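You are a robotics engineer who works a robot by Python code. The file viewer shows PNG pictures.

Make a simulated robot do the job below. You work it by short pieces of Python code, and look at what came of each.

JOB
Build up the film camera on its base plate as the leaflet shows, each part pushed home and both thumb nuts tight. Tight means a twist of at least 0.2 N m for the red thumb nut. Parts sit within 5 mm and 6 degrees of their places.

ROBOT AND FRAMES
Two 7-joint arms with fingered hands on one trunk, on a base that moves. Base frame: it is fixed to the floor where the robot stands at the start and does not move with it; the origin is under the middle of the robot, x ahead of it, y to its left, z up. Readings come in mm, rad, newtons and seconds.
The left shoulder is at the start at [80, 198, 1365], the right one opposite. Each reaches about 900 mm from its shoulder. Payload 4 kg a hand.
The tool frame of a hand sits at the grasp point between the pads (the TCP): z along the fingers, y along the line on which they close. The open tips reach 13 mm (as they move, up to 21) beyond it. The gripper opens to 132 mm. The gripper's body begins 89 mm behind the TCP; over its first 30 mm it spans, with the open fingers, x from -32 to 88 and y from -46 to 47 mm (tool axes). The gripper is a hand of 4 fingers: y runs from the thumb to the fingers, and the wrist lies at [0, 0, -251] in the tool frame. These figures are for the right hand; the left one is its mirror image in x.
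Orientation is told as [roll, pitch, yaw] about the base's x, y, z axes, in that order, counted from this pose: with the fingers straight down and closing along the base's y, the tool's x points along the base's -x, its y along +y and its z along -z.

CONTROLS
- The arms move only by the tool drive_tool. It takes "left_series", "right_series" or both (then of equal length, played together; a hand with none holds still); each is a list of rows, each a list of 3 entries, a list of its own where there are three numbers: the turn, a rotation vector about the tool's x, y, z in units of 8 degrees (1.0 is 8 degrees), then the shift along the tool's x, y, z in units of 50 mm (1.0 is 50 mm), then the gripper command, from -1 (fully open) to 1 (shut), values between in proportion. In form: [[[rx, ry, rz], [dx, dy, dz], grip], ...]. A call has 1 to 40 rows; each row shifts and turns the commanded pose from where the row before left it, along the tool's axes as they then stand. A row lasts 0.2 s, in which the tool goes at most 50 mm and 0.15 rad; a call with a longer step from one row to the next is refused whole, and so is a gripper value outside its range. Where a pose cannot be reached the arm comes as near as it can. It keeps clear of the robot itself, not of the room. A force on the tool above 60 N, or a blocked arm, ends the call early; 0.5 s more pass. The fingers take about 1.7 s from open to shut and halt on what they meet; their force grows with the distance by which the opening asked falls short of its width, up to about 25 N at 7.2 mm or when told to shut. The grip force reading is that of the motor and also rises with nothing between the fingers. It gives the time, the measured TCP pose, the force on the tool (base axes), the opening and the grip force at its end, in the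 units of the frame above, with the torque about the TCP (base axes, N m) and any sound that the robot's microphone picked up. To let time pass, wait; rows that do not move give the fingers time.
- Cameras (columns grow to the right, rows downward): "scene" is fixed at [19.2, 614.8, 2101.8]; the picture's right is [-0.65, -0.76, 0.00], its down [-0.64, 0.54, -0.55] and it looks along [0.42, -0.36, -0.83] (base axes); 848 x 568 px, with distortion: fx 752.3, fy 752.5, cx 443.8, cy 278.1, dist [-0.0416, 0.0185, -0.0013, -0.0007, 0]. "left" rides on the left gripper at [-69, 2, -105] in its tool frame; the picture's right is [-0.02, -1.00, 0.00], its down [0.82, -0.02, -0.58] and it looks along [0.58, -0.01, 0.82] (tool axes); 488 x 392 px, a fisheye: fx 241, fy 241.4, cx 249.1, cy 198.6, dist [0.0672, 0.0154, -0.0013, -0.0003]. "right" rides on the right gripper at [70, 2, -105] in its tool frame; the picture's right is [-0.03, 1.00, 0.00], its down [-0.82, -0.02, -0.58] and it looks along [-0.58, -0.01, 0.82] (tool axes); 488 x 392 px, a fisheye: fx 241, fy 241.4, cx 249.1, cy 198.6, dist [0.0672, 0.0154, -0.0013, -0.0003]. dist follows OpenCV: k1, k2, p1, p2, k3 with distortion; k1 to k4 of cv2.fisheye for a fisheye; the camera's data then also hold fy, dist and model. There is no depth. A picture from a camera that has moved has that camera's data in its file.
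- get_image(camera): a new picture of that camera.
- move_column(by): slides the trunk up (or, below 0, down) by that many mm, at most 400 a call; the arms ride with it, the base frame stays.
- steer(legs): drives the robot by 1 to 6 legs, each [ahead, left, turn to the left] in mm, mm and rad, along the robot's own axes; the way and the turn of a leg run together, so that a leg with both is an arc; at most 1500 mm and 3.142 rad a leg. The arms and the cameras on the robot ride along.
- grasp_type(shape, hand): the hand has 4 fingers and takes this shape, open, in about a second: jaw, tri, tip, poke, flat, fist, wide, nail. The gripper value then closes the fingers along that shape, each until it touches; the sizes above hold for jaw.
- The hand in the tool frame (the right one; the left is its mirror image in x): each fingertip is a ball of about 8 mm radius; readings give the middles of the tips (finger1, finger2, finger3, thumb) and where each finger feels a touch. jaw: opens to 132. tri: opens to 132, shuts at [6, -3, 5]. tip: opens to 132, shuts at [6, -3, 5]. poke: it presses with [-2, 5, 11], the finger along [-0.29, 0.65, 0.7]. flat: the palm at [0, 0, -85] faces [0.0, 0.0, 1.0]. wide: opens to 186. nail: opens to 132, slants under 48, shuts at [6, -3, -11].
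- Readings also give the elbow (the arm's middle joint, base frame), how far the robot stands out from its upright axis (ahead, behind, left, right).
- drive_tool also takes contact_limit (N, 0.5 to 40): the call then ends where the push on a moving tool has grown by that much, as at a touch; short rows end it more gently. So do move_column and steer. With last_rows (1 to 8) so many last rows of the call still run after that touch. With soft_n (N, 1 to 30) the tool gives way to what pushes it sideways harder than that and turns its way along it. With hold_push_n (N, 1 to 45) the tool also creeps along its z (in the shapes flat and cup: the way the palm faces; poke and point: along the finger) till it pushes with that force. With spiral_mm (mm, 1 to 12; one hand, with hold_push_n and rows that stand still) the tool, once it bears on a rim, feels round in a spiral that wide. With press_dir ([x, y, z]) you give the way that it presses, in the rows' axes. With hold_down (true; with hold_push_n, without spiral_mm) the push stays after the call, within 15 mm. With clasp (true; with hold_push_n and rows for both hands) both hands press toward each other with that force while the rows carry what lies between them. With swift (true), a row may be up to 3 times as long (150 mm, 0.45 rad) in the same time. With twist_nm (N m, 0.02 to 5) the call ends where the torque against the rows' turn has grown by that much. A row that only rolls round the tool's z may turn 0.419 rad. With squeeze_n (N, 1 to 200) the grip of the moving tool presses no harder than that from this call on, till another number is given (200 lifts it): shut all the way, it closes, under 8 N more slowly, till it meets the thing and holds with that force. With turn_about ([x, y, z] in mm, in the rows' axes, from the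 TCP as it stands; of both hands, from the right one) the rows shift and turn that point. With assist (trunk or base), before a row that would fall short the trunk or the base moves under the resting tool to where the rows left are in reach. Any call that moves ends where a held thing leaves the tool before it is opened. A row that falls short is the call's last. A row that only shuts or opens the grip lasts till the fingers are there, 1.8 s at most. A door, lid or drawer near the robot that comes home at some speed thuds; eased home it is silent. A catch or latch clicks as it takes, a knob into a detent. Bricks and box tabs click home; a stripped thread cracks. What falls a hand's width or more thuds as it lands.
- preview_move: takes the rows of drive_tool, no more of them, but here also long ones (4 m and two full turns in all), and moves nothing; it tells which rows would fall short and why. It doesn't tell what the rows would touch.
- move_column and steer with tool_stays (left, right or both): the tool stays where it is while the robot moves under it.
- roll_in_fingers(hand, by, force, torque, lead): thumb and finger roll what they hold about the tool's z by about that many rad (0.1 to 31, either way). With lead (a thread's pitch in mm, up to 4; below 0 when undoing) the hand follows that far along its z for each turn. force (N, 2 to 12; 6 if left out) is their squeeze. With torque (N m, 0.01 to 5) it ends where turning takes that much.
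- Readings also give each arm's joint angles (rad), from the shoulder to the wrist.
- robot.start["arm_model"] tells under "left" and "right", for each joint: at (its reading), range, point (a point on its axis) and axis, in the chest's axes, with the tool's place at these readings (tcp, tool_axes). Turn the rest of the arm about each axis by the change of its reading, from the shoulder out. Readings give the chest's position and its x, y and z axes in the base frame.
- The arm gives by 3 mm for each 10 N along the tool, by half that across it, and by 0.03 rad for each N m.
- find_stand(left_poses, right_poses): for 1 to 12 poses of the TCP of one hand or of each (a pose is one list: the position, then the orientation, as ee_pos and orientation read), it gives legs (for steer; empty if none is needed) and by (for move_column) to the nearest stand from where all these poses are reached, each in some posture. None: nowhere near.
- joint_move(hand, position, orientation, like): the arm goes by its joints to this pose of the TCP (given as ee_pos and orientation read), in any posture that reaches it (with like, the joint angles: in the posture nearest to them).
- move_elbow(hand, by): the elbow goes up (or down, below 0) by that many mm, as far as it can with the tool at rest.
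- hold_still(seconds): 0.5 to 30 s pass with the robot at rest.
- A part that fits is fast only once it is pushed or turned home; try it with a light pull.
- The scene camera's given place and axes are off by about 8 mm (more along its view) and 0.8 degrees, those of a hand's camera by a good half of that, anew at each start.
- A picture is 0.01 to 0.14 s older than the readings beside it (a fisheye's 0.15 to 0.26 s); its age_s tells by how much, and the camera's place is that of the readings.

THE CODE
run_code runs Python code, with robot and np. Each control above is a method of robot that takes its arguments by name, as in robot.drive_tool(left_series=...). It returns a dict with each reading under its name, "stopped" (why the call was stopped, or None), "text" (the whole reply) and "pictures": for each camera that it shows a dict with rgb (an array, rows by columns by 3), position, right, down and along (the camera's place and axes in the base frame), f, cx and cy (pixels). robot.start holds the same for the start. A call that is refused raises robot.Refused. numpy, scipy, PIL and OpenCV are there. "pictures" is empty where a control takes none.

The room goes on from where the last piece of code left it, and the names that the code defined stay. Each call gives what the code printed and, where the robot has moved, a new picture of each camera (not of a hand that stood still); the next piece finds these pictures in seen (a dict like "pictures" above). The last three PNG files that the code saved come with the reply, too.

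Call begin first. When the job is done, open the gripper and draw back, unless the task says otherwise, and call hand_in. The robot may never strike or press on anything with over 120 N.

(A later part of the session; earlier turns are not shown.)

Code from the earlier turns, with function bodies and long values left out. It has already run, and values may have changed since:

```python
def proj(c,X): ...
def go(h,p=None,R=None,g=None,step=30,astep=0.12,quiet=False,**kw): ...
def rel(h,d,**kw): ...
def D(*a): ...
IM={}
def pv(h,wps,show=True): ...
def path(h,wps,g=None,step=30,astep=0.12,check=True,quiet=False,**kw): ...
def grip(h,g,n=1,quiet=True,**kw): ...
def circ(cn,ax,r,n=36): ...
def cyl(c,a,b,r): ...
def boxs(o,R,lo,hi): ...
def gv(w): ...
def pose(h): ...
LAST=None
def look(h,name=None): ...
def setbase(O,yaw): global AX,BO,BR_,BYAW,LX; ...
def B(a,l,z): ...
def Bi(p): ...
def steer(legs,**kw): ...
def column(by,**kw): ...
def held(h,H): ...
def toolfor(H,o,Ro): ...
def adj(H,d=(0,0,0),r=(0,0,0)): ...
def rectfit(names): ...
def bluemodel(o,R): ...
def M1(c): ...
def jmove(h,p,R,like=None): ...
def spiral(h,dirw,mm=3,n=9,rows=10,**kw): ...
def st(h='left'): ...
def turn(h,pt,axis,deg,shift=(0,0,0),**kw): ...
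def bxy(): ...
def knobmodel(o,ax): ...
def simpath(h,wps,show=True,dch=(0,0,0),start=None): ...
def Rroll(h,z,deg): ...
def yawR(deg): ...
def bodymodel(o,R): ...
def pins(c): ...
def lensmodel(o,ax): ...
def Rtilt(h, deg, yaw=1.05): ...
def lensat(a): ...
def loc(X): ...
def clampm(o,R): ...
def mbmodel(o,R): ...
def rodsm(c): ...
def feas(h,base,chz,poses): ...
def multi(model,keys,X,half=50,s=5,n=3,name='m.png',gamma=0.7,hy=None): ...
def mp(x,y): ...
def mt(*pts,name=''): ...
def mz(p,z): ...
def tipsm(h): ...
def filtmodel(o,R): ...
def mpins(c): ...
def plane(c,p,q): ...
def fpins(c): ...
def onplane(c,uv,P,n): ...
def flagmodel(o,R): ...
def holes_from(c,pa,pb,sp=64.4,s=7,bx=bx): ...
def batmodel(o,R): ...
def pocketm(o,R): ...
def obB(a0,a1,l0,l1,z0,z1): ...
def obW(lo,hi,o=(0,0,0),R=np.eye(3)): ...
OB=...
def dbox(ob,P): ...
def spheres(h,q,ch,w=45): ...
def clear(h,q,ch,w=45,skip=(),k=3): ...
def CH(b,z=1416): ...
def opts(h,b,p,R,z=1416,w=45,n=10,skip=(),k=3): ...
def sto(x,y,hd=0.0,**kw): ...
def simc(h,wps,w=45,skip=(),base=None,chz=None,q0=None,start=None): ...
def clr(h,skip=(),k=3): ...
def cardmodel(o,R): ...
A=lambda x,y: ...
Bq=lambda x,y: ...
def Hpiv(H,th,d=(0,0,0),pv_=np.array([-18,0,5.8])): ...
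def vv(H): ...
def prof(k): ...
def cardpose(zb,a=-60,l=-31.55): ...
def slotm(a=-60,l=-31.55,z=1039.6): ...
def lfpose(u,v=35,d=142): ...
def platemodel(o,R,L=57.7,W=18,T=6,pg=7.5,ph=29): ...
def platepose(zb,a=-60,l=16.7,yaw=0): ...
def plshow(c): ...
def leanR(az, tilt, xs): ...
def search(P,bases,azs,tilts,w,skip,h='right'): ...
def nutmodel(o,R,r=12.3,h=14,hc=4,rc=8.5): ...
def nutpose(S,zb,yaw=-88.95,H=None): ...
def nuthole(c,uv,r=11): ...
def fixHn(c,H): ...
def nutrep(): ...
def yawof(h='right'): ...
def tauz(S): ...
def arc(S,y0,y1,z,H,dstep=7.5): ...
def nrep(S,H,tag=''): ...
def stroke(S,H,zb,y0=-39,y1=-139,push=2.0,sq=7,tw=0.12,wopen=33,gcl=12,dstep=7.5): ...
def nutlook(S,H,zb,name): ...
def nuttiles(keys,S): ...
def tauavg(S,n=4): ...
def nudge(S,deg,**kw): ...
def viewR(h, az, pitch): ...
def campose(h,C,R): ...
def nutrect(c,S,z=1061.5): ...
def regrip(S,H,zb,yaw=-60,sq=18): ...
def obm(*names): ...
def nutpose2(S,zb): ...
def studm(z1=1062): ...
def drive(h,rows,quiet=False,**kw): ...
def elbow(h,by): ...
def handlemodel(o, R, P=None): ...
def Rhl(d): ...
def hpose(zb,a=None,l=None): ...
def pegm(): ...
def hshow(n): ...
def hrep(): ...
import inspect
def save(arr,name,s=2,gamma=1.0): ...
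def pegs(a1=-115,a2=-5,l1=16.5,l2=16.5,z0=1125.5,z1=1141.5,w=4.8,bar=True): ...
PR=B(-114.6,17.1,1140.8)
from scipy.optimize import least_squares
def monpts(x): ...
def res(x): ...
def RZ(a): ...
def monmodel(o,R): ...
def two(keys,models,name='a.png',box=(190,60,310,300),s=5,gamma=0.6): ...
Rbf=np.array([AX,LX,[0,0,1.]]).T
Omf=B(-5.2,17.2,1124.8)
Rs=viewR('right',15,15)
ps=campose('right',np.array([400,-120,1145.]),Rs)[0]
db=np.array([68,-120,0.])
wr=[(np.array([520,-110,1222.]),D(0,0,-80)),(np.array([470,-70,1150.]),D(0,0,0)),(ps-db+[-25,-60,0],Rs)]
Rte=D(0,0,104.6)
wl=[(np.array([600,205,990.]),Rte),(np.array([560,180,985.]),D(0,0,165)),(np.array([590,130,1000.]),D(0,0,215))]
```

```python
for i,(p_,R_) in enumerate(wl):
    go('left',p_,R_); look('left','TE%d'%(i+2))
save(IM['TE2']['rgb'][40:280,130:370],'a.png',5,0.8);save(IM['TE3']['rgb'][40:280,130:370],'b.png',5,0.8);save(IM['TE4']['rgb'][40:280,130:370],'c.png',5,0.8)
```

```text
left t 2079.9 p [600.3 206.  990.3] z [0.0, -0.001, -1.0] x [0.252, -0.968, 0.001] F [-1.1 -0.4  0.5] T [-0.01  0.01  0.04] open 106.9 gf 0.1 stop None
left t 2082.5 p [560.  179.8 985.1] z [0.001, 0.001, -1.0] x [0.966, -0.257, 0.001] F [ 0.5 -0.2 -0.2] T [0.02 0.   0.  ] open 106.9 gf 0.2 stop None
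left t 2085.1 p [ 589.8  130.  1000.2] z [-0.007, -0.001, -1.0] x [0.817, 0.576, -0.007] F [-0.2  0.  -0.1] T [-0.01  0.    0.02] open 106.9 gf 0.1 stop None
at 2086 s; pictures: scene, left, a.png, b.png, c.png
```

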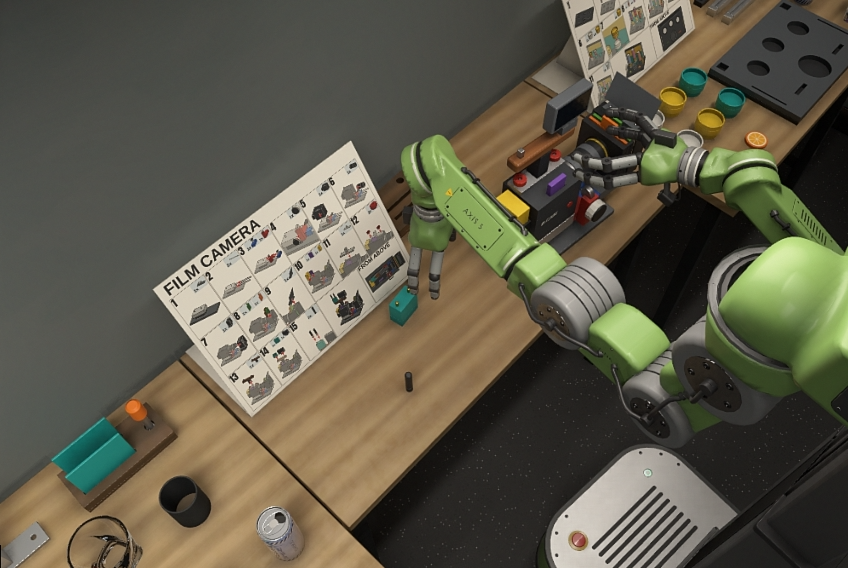

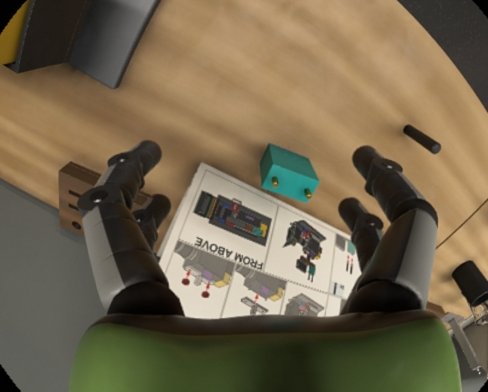

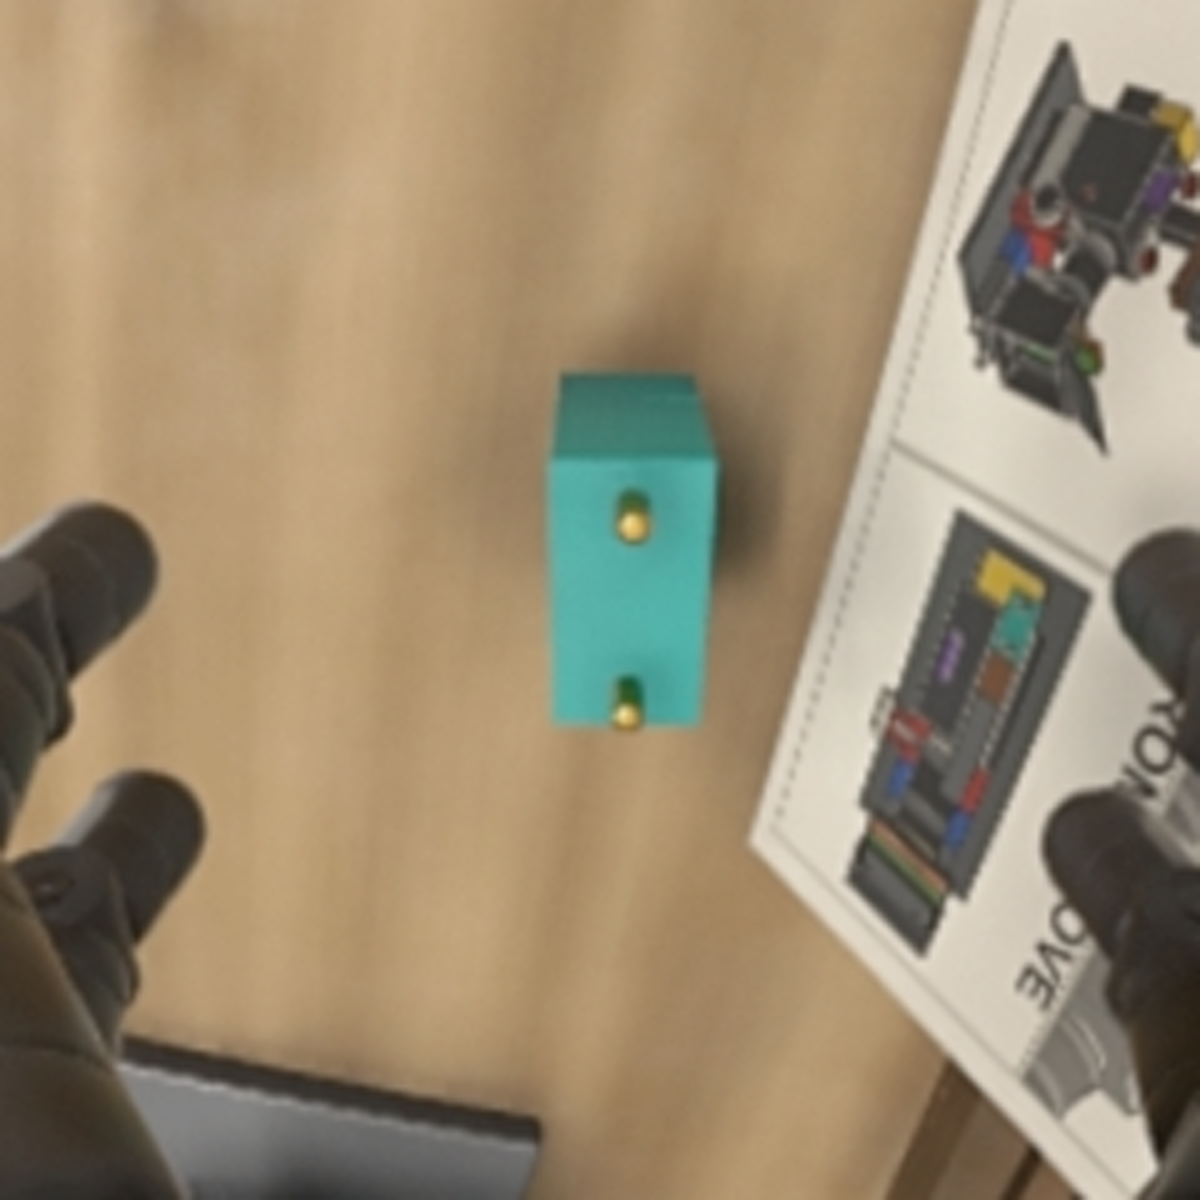

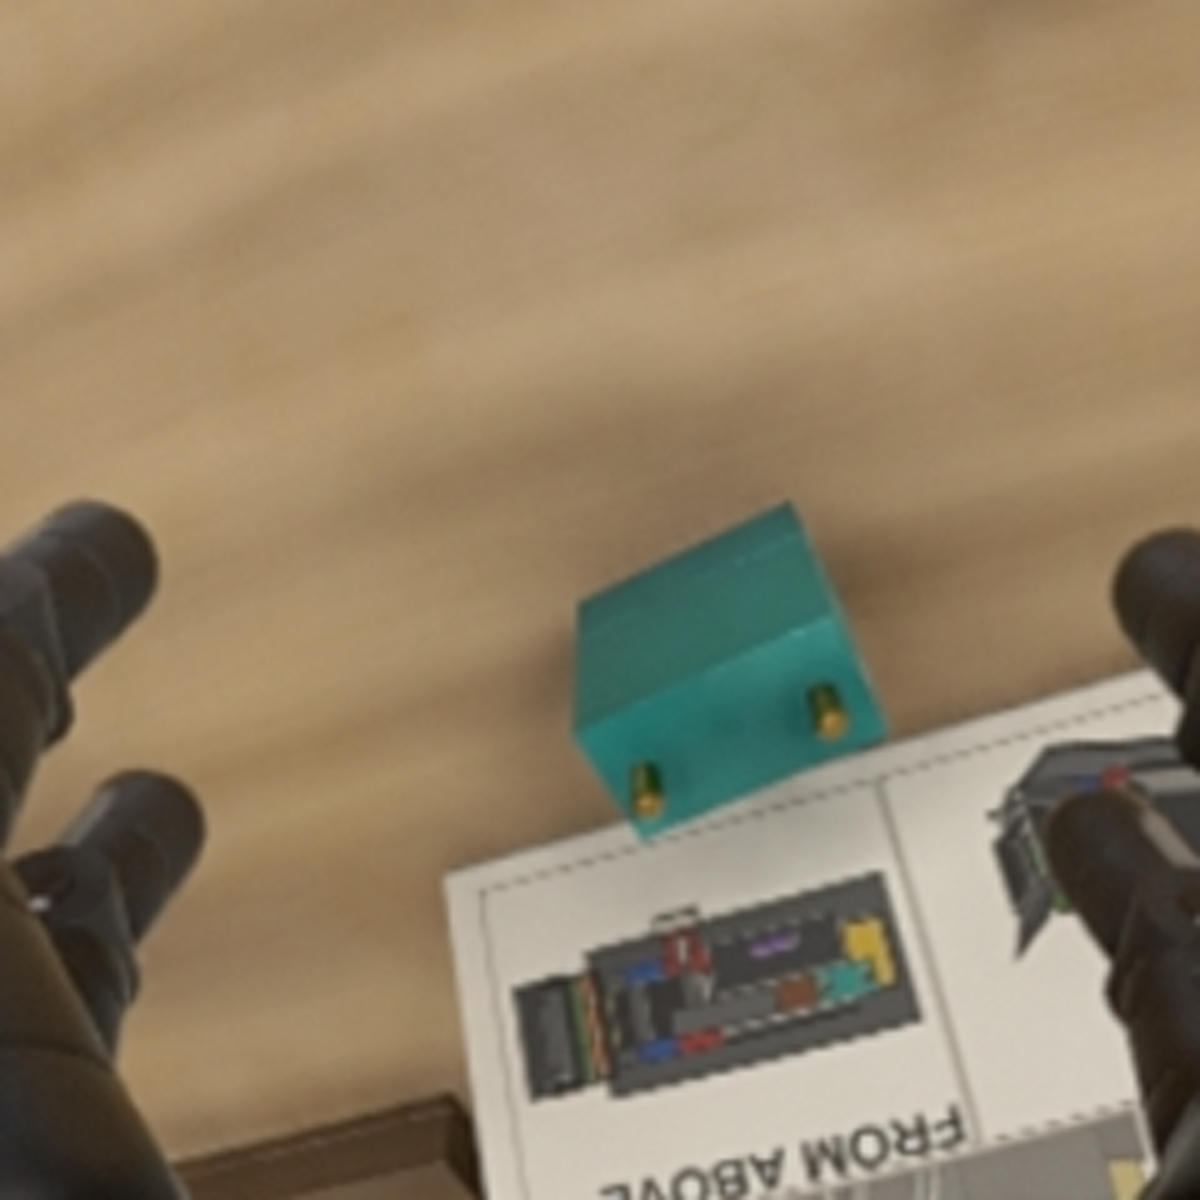

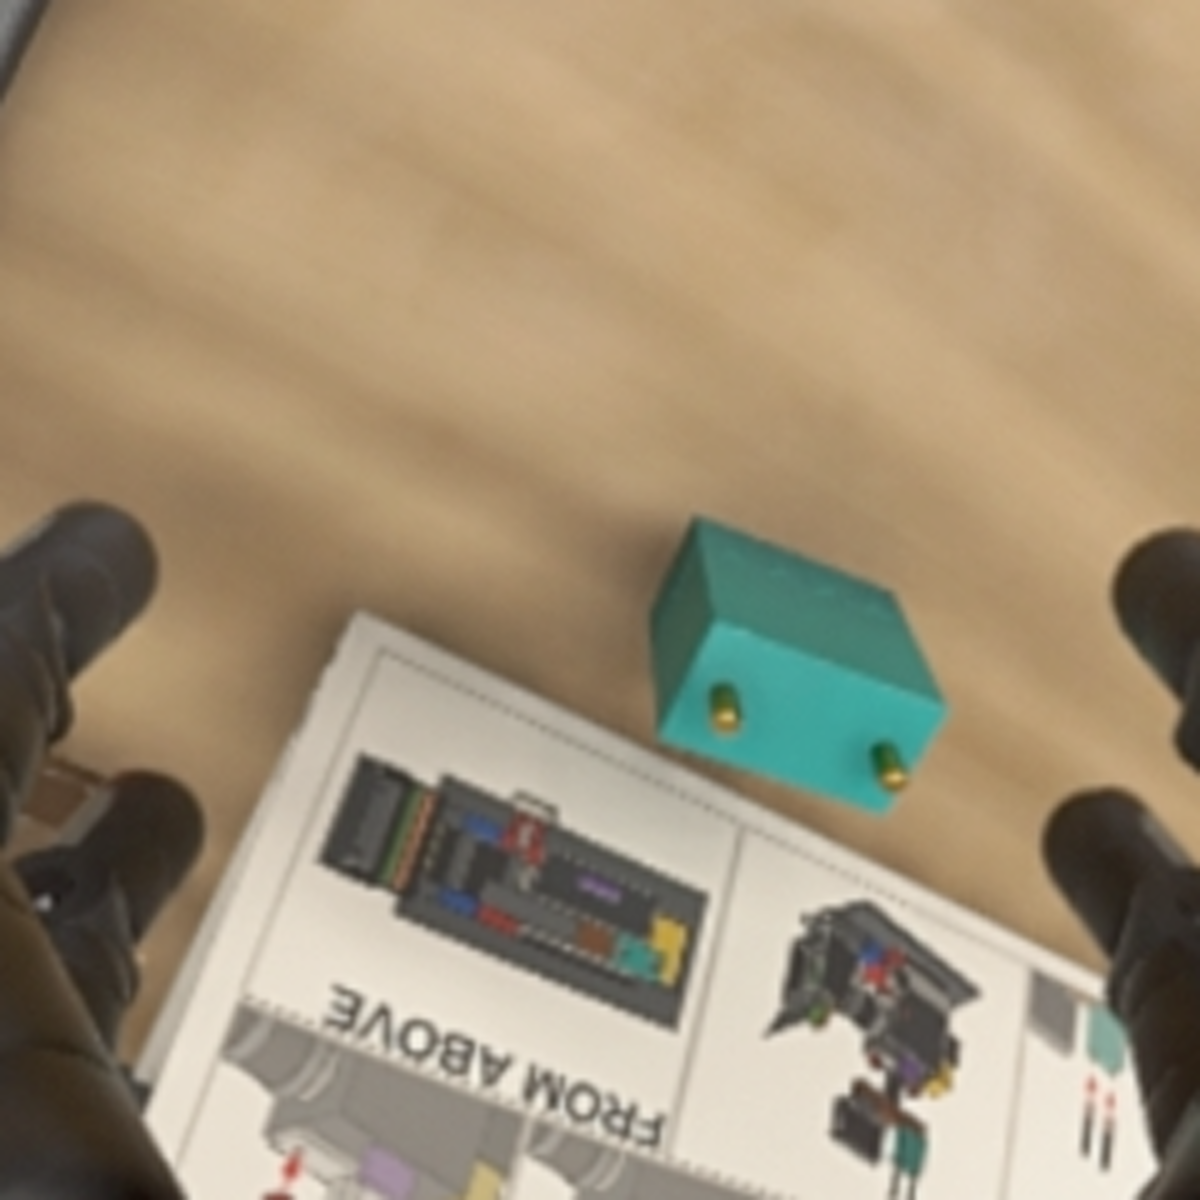

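```python
def tealpts(x):
    cx,cy,yaw,L,W,zt,zp,pu=x
    R=RZ(yaw); f=lambda u,v,z: np.array([cx,cy,0])+R@np.array([u,v,z])
    d={}
    for un,u in (('f',L),('r',-L)):
        for vn,v in (('n',-W),('F',W)):
            d['t'+un+vn]=f(u,v,zt); d['b'+un+vn]=f(u,v,860.8)
    d['pf']=f(pu,0,zp); d['pr']=f(-pu,0,zp); return d
obs={'TE2':{'trn':(550,459),'trF':(717,459),'tfn':(554,724),'tfF':(701,725),'brn':(561,374),'brF':(695,375),'pr':(633,527),'pf':(627,716)},
'TE3':{'tfn':(574,738),'trn':(835,616),'trF':(887,738),'tfF':(646,843),'bfn':(580,604),'brn':(791,500),'pf':(648,803),'pr':(830,724)},
'TE4':{'tfn':(718,620),'trn':(948,708),'trF':(883,815),'tfF':(658,738),'bfn':(697,515),'brn':(891,592),'bfF':(649,615),'pf':(727,716),'pr':(893,775)}}
def res(x):
    P=tealpts(x); r=[]
    for k,o in obs.items():
        for n,uv in o.items():
            r+=list(np.ravel(proj(IM[k],P[n]))-((np.array(uv)+0.5)/5-0.5+[130,40]))
    return np.array(r)
s=least_squares(res,[607,187,np.radians(-75.4),26,13,912,923,18])
print(s.x.round(2),np.degrees(s.x[2]),np.abs(s.fun).max(),s.fun.std()); print(s.fun.reshape(-1,2).round(1).tolist())
xt=s.x
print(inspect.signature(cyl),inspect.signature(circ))
```

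```text
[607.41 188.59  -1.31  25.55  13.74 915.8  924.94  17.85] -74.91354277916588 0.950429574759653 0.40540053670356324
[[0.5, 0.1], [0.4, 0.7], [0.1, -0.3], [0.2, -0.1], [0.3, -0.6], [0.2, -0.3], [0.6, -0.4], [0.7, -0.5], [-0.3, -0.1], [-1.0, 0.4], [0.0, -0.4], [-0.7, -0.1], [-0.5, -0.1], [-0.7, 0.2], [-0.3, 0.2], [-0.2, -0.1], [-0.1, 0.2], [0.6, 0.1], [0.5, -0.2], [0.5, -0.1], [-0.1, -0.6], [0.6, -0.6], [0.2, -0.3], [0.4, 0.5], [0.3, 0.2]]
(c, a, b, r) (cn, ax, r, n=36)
at 2086 s; pictures: none, as the robot has not moved
```

```python
def tealmodel(o,R):
    cx,cy,yaw,L,W,zt,zp,pu=xt
    s=boxs(o,R,[-L,-W,0],[L,W,zt-860.8])
    for u in (pu,-pu):
        a=o+R@np.array([u,0,zt-860.8]); b=o+R@np.array([u,0,zp-860.8])
        s=s+[(a,b)]+[(b+R@np.array([-2.7,0,0]),b+R@np.array([2.7,0,0])),(b+R@np.array([0,-2.7,0]),b+R@np.array([0,2.7,0]))]
    return s
Ot=np.array([xt[0],xt[1],860.8]); Rt0=RZ(xt[2])
OB['teal']=(np.array([xt[0],xt[1],0]),Rt0,np.array([-26,-14,860.]),np.array([26,14,925.]))
Rg=D(0,0,np.degrees(xt[2])+180); pg=np.array([xt[0],xt[1],903.])
wl=[(pg+[-10,-10,90],D(0,0,150)),(pg+[0,0,60],Rg),(pg,Rg)]
simc('left',wl,w=58,skip=('teal',))
path('left',wl[:2],g=gv(58))
go('left',pg+[0,0,30],Rg); look('left','TE5')
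two(['TE5'],[tealmodel(Ot,Rt0)],box=(130,60,370,280),s=5,gamma=0.8)
```

```text
[ 0.08  0.31  0.9   0.55  0.76 -2.18 -1.41] err 0.0 m6 2.12 [(87, 'leaf', 'f+18tip'), (90, 'leaf', 'f+18'), (92, 'bat', 'f-18')]
[ 0.09  0.41  0.66  0.64  0.72 -2.11 -2.25] err 0.0 m6 2.11 [(60, 'leaf', 'f+18tip'), (61, 'leaf', 'f+18'), (65, 'leaf', 'f-18')]
[ 0.09  0.47  0.48  0.61  0.61 -1.89 -2.36] err 0.0 m6 1.89 [(30, 'leaf', 'f+18tip'), (30, 'table', 'f+18tip'), (30, 'table', 'f-18tip')]
left t 2089.7 p [607.4 188.2 963.1] z [0.005, 0.001, -1.0] x [0.257, -0.966, 0.0] F [-0.1  0.  -1. ] T [0.   0.01 0.04] open 58.3 gf 0.1 stop None
left t 2090.6 p [608.2 189.1 932.9] z [-0.0, -0.002, -1.0] x [0.259, -0.966, 0.002] F [-0.4 -0.1 -0.1] T [0.01 0.   0.01] open 58.3 gf 0.0 stop None
at 2091 s; pictures: scene, left, a.png
```

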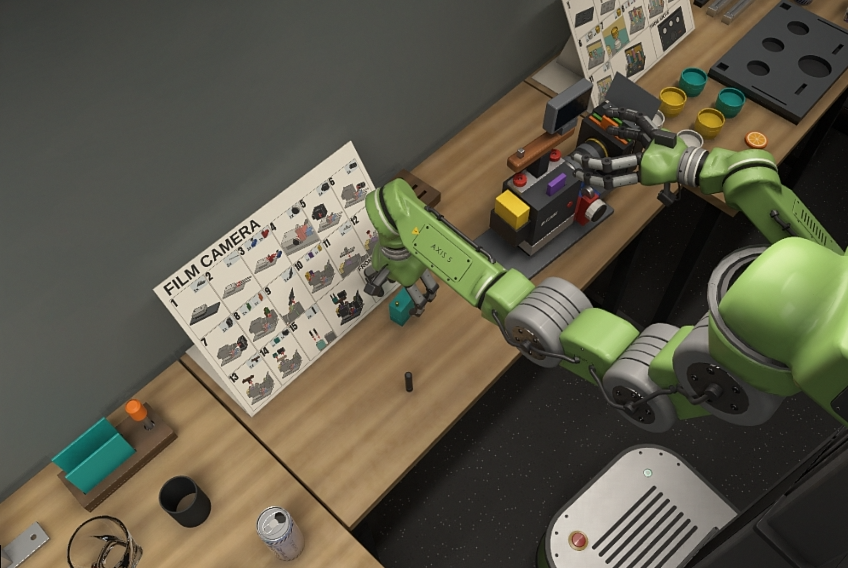

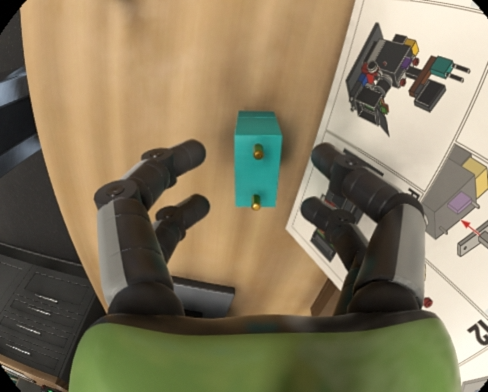

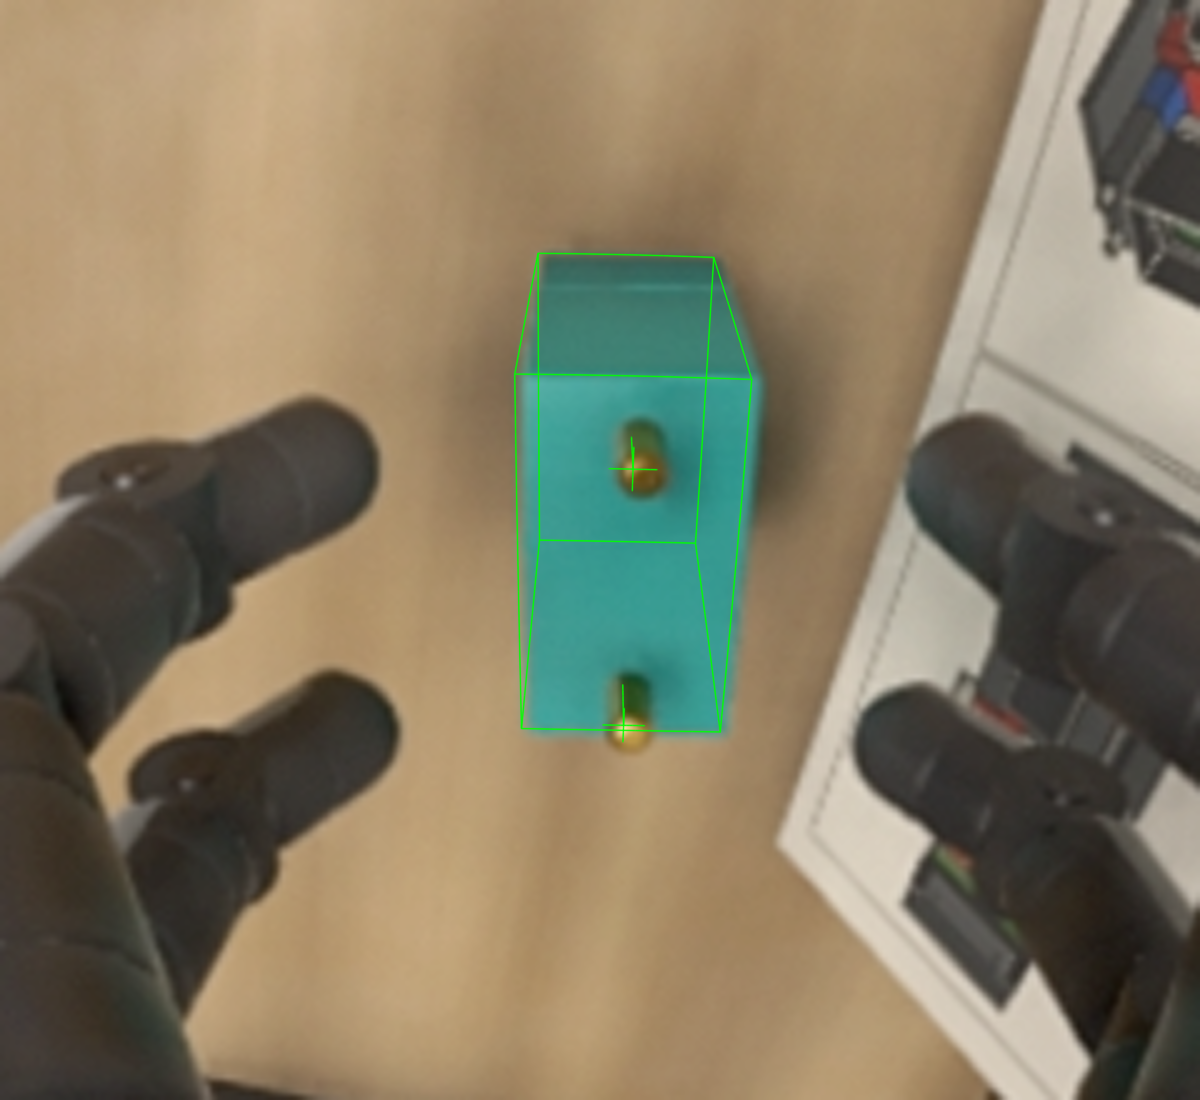

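```python
Ot=Ot+Rt0@np.array([0.3,0.8,0]); pg=np.array([Ot[0],Ot[1],903.])
go('left',pg,Rg,step=6,contact_limit=3); look('left','TE6'); pa,Ra_=pose('left')
grip('left',gv(38),1)
grip('left',1,3,squeeze_n=14)
print(LAST.get('left_opening'), LAST.get('left_fingertips'))
p,R=pose('left'); Ht=(R.T@(Ot-p),R.T@Rt0); print(p,Ht)
rel('left',[0,0,15],step=5); look('left','TE7')
o,Ro=held('left',Ht)
two(['TE6','TE7'],[tealmodel(Ot,Rt0),tealmodel(o,Ro)],box=(190,100,330,280),s=6,gamma=0.8)
```

```text
left t 2092.8 p [608.2 188.5 903. ] z [-0.006, 0.006, -1.0] x [0.257, -0.966, -0.008] F [-0.7 -0.7 -0.1] T [0.01 0.   0.01] open 58.3 gf 0.1 stop None
24.3 [[-17.5, 18.7, 4.8], [18.2, 18.0, 5.0], [18.2, -20.0, 5.6], [-19.6, -19.7, 5.4]]
[608.16 188.33 902.76] (array([ 0.16, -0.25, 41.96]), array([[ 1.  , -0.  , -0.01],
       [-0.  , -1.  ,  0.  ],
       [-0.01, -0.  , -1.  ]]))
left t 2097.2 p [608.3 188.4 917.7] z [-0.005, 0.007, -1.0] x [0.257, -0.966, -0.008] F [-0.8  0.9 -0.9] T [ 0.03 -0.03  0.  ] open 24.3 gf 14.2 stop None
at 2098 s; pictures: scene, left, a.png
```

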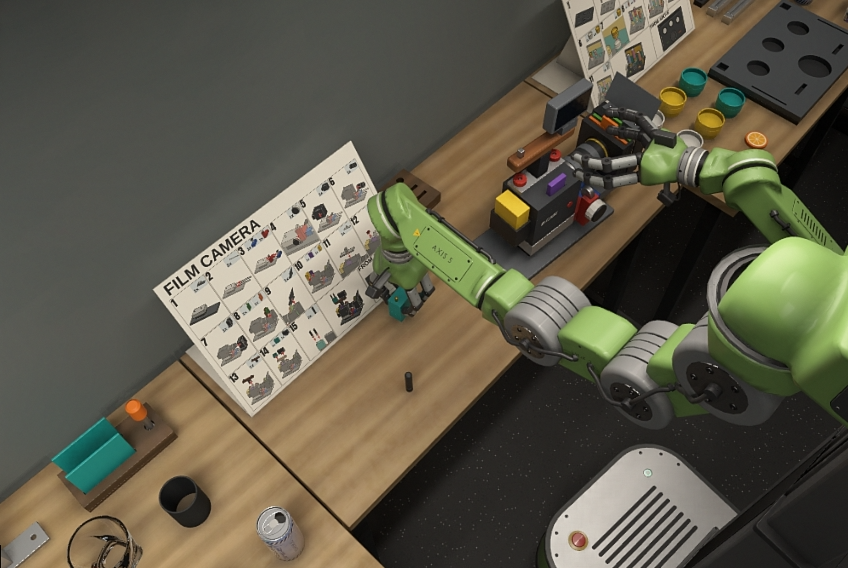

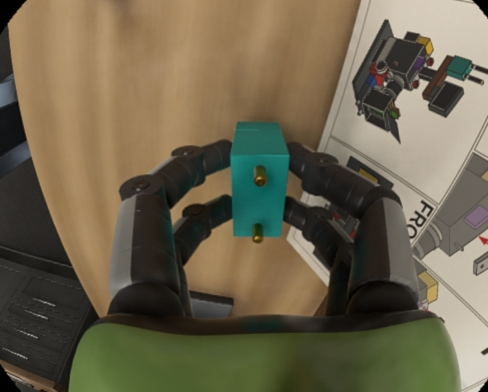

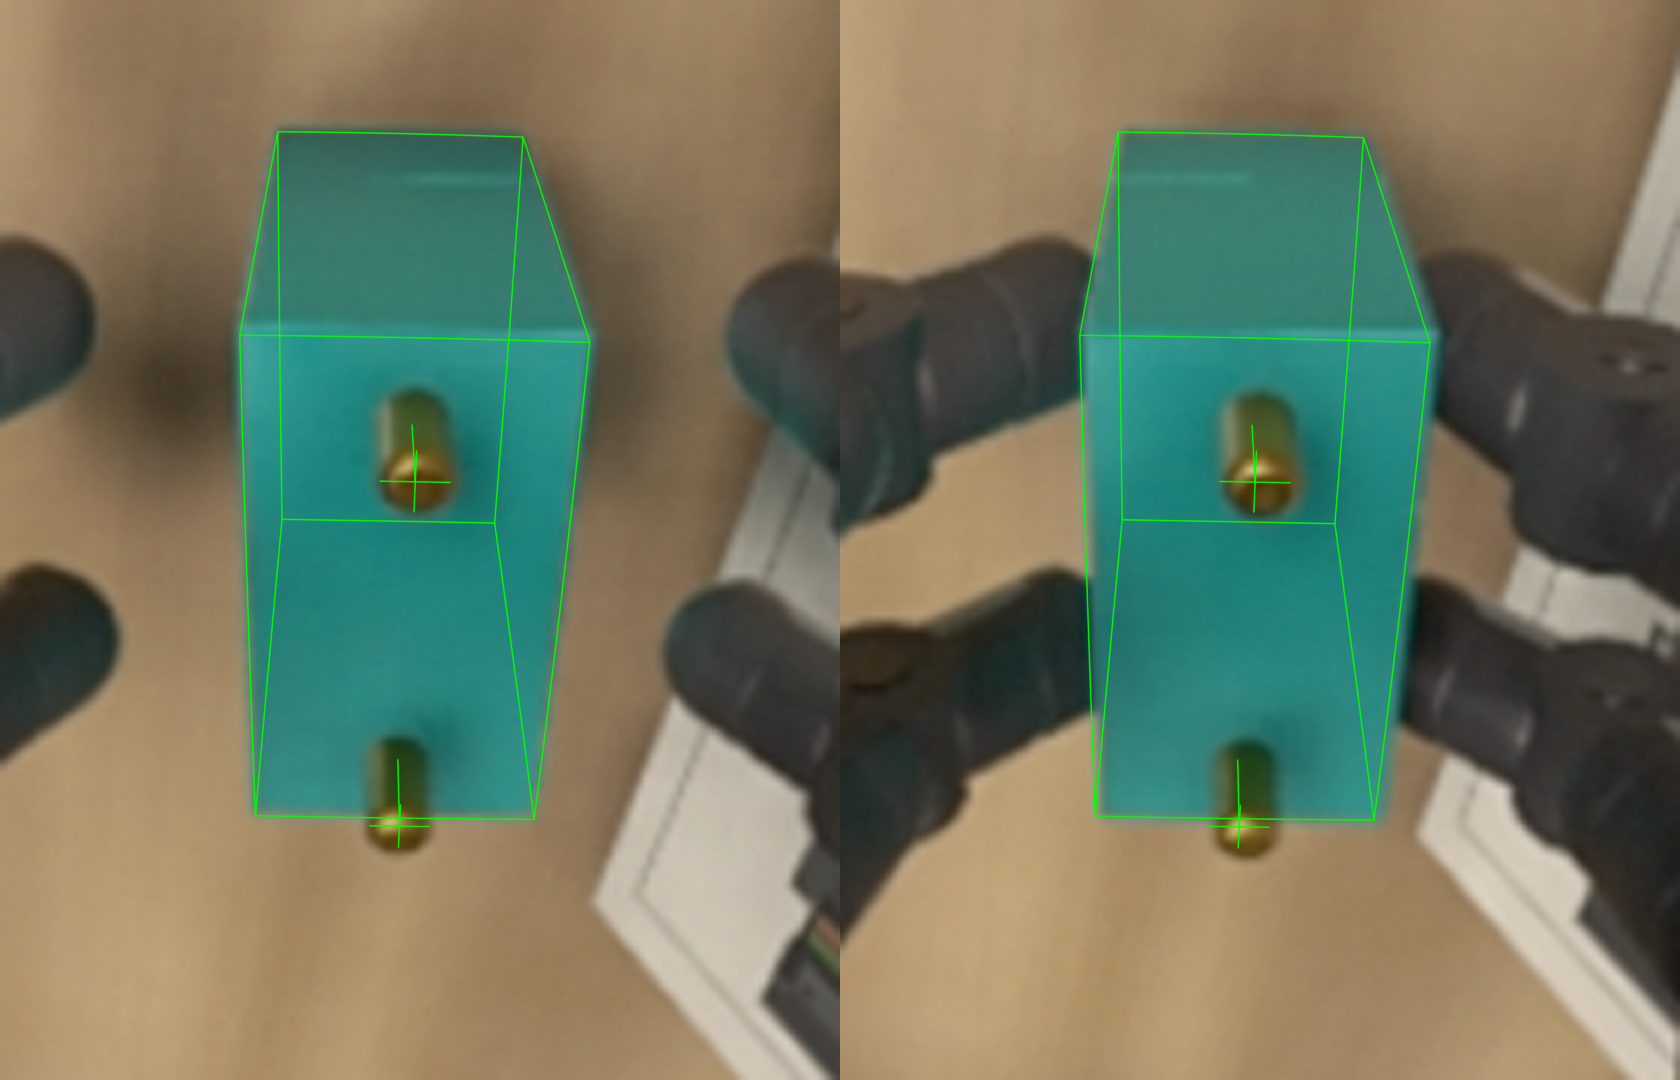

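```python
Ht=(Ht[0]+np.array([0,-0.4,0]),Ht[1]); xt[3]=25.9; xt[4]=13.9
from scipy.spatial.transform import Rotation as Rot
def tilt(deg):
    # handle pitched forward about the stem's front bottom edge
    Q=Rot.from_rotvec(np.radians(deg)*np.cross([0,0,1.],AX)).as_matrix(); piv=B(-60+15,17,1047.8)
    return (lambda X: piv+Q@(np.array(X)-piv)),Q
def tm(segs,deg):
    f,Q=tilt(deg); return [(f(a),f(b)) for a,b in segs]
barm=boxs(B(-60,17,0),Rbf,[-74.5,-14,1104],[74.5,14,1124.8])
m0=barm+pegs(-114.6,-5.2,17.1,17,z0=1124.8,z1=1140.8,w=4.6)+monmodel(Omf,Rbf)
two(['SV3'],[tm(m0,1.7)],box=(100,30,350,200),s=7,name='a.png',gamma=0.7)
two(['M16','ML15'],[tm(m0,1.7)]*2,box=(200,30,330,300),s=5,name='b.png',gamma=0.6)
f,Q=tilt(1.7); print(Bi(f(PR)))
pt,Rt=toolfor(Ht,f(PR)+[0,0,14],Rbf); print(pt)
p,R=pose('left')
wl=[(np.array([600,185,1050.]),R),(np.array([610,160,1195.]),Rt),(pt,Rt)]
OB.pop('teal'); simc('left',wl,w=25); pv('left',wl)
```

```text
[-111.81   17.1  1142.82]
[ 589.81  -73.35 1198.79]
[ 0.09  0.35  0.96  0.56  0.9  -2.39 -2.07] err 0.0 m6 2.06 [(68, 'leaf', 'f+18'), (69, 'leaf', 'f+18tip'), (72, 'leaf', 'f-18')]
[ 0.04  0.59  1.2   0.24  1.18 -2.74 -1.98] err 0.0 m6 2.49 [(140, 'leaf', 'f+18'), (142, 'leaf', 'f+18tip'), (143, 'leaf', 'f-18')]
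[-0.39  0.73  1.09  0.15  1.06 -2.61 -1.67] err 0.0 m6 2.61 [(33, 'mon', 'f+18tip'), (35, 'mon', 'f+18'), (46, 'pegR', 'f+18tip')]
preview 13 ['every row is in reach']
at 2098 s; pictures: scene, a.png, b.png
```

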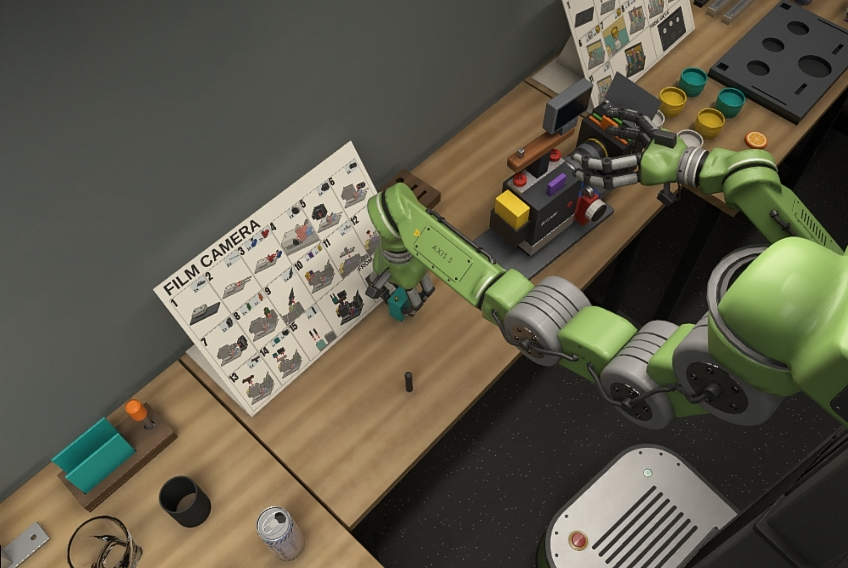

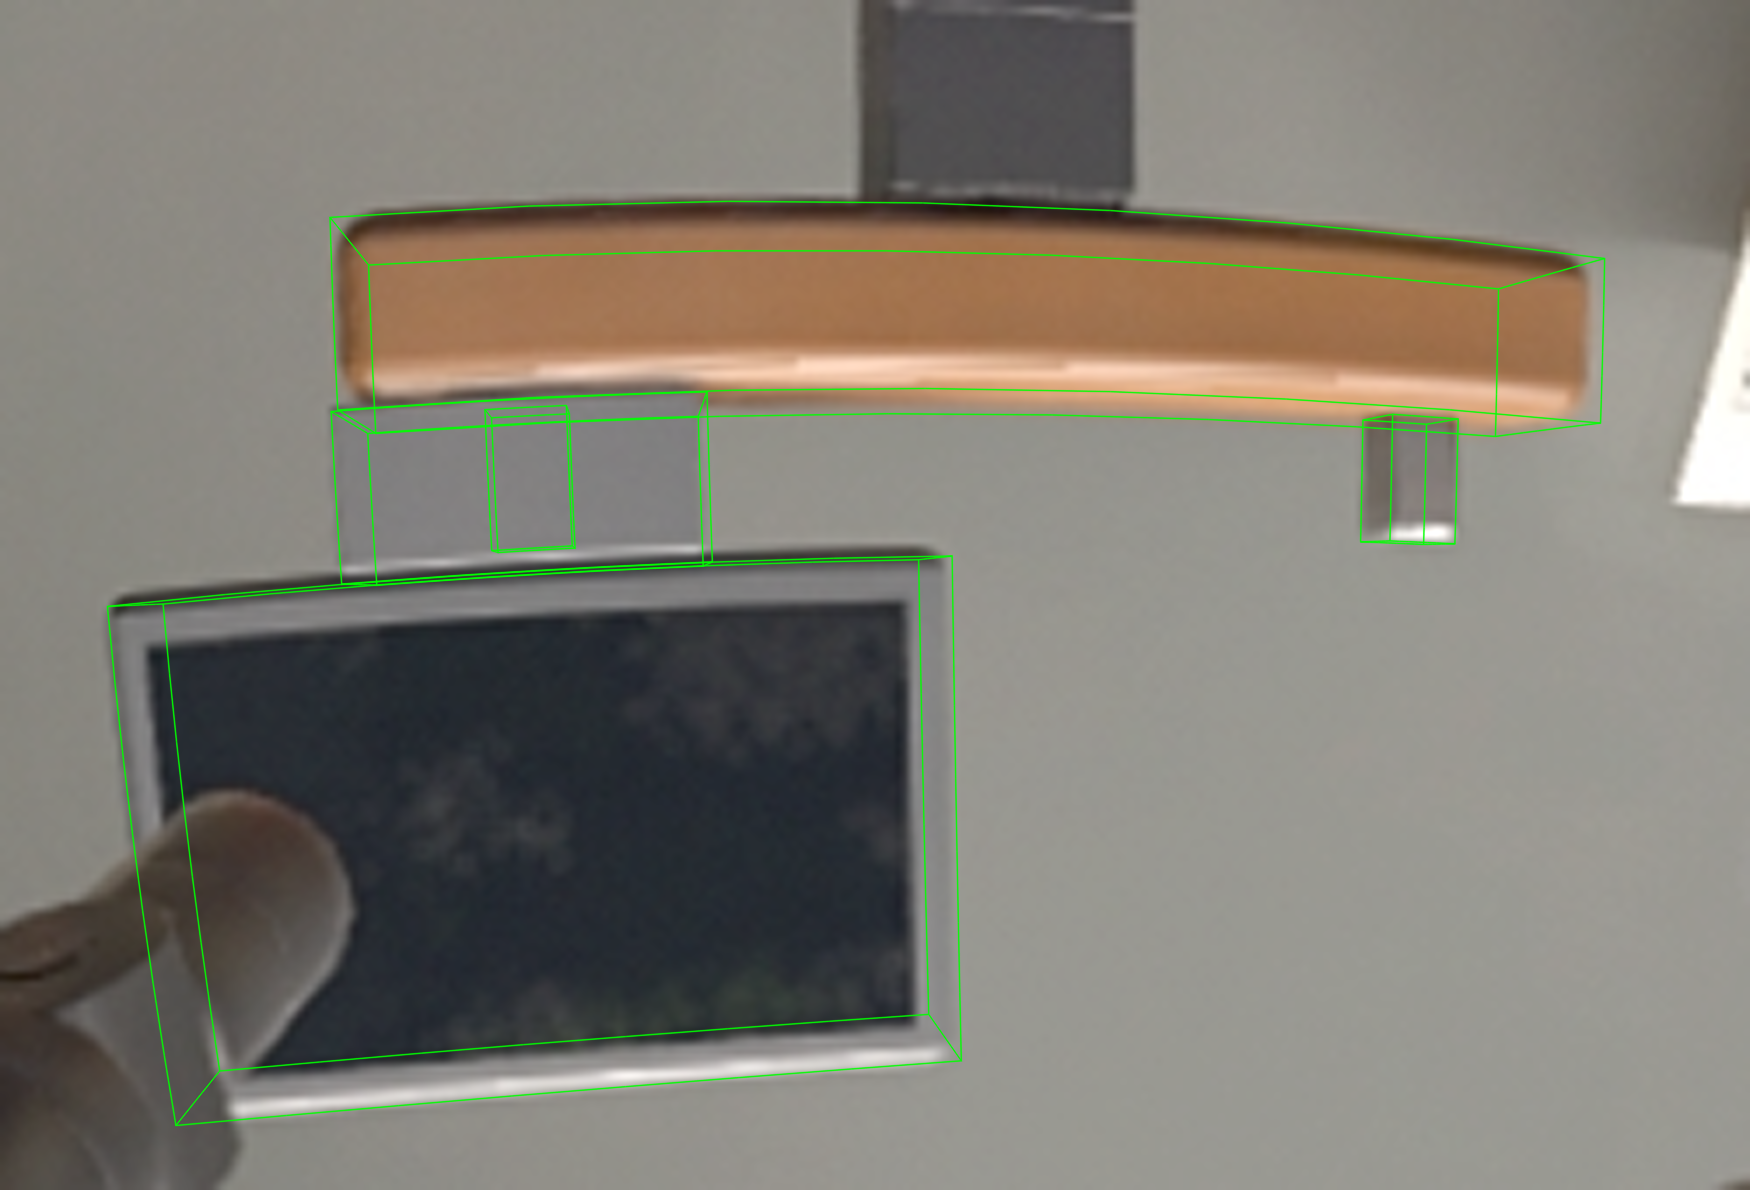

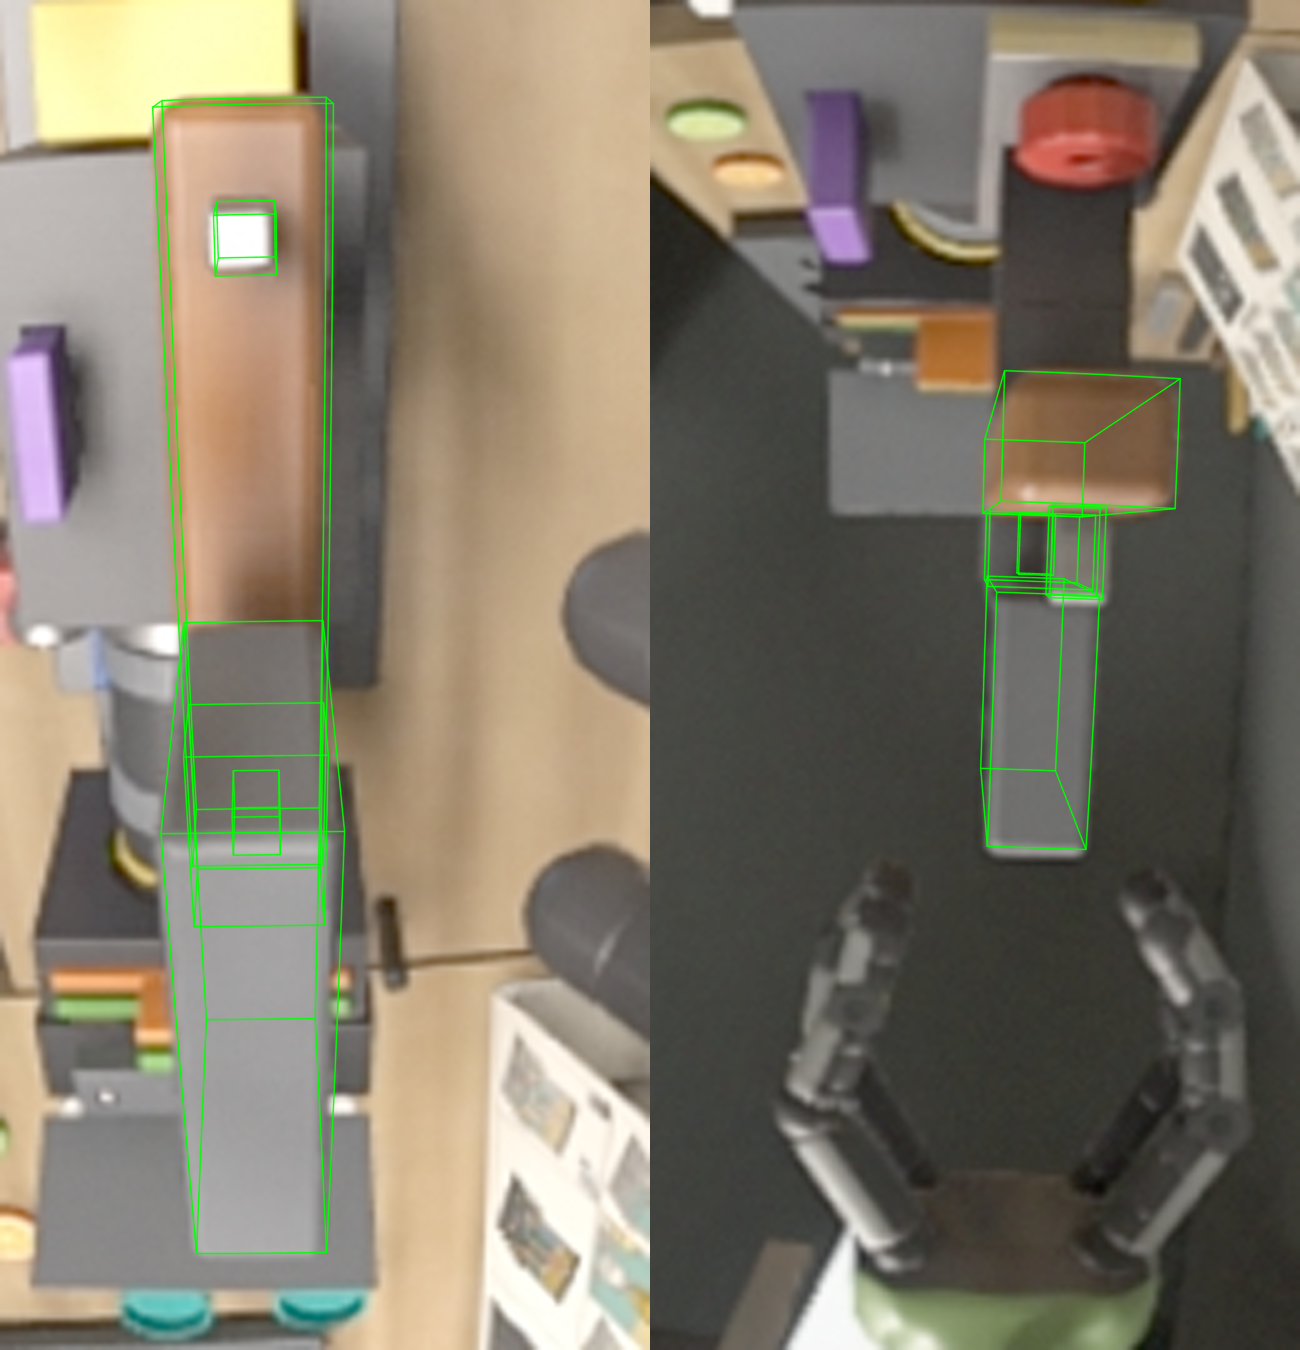

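```python
pr,Rr=pose('right')
simc('right',[(np.array([480,-115,1182.]),Rs)],w=100)
path('left',wl[:2],step=20)
go('left',pt+[0,70,0],Rt); look('left','TE8')
go('left',pt,Rt,step=10); look('left','TE9'); look('right','SV4')
o,Ro=held('left',Ht); print(Bi(o))
mm_=tm(m0,1.7)
two(['TE8','TE9'],[mm_,mm_+tealmodel(o,Ro)],box=(190,20,330,260),s=6,gamma=0.7,name='a.png')
two(['SV4'],[mm_+tealmodel(o,Ro)],box=(230,50,380,200),s=9,gamma=0.7,name='b.png')
```

```text
[-0.43 -0.77  0.72  2.16  0.03 -0.95 -1.13] err 0.0 m6 0.93 [(61, 'mon', 'f-18tip'), (70, 'mon', 'f+18tip'), (76, 'mon', 'f-18')]
left t 2101.1 p [ 610.   160.3 1196.1] z [0.001, 0.003, -1.0] x [0.019, -1.0, -0.003] F [-0.7  1.1 -0.6] T [ 0.    0.01 -0.01] open 24.3 gf 14.5 stop None
left t 2103.3 p [ 589.1   -2.7 1198.7] z [-0.002, 0.008, -1.0] x [0.013, -1.0, -0.008] F [ 0.1 -0.2 -2. ] T [ 0.   -0.01  0.03] open 24.3 gf 14.0 stop None
left t 2105.8 p [ 589.6  -73.4 1199. ] z [-0.003, 0.008, -1.0] x [0.014, -1.0, -0.008] F [ 0.6 -0.4 -0.3] T [0. 0. 0.] open 24.3 gf 14.2 stop None
[-111.75   16.73 1157.16]
at 2107 s; pictures: scene, left, a.png, b.png
```

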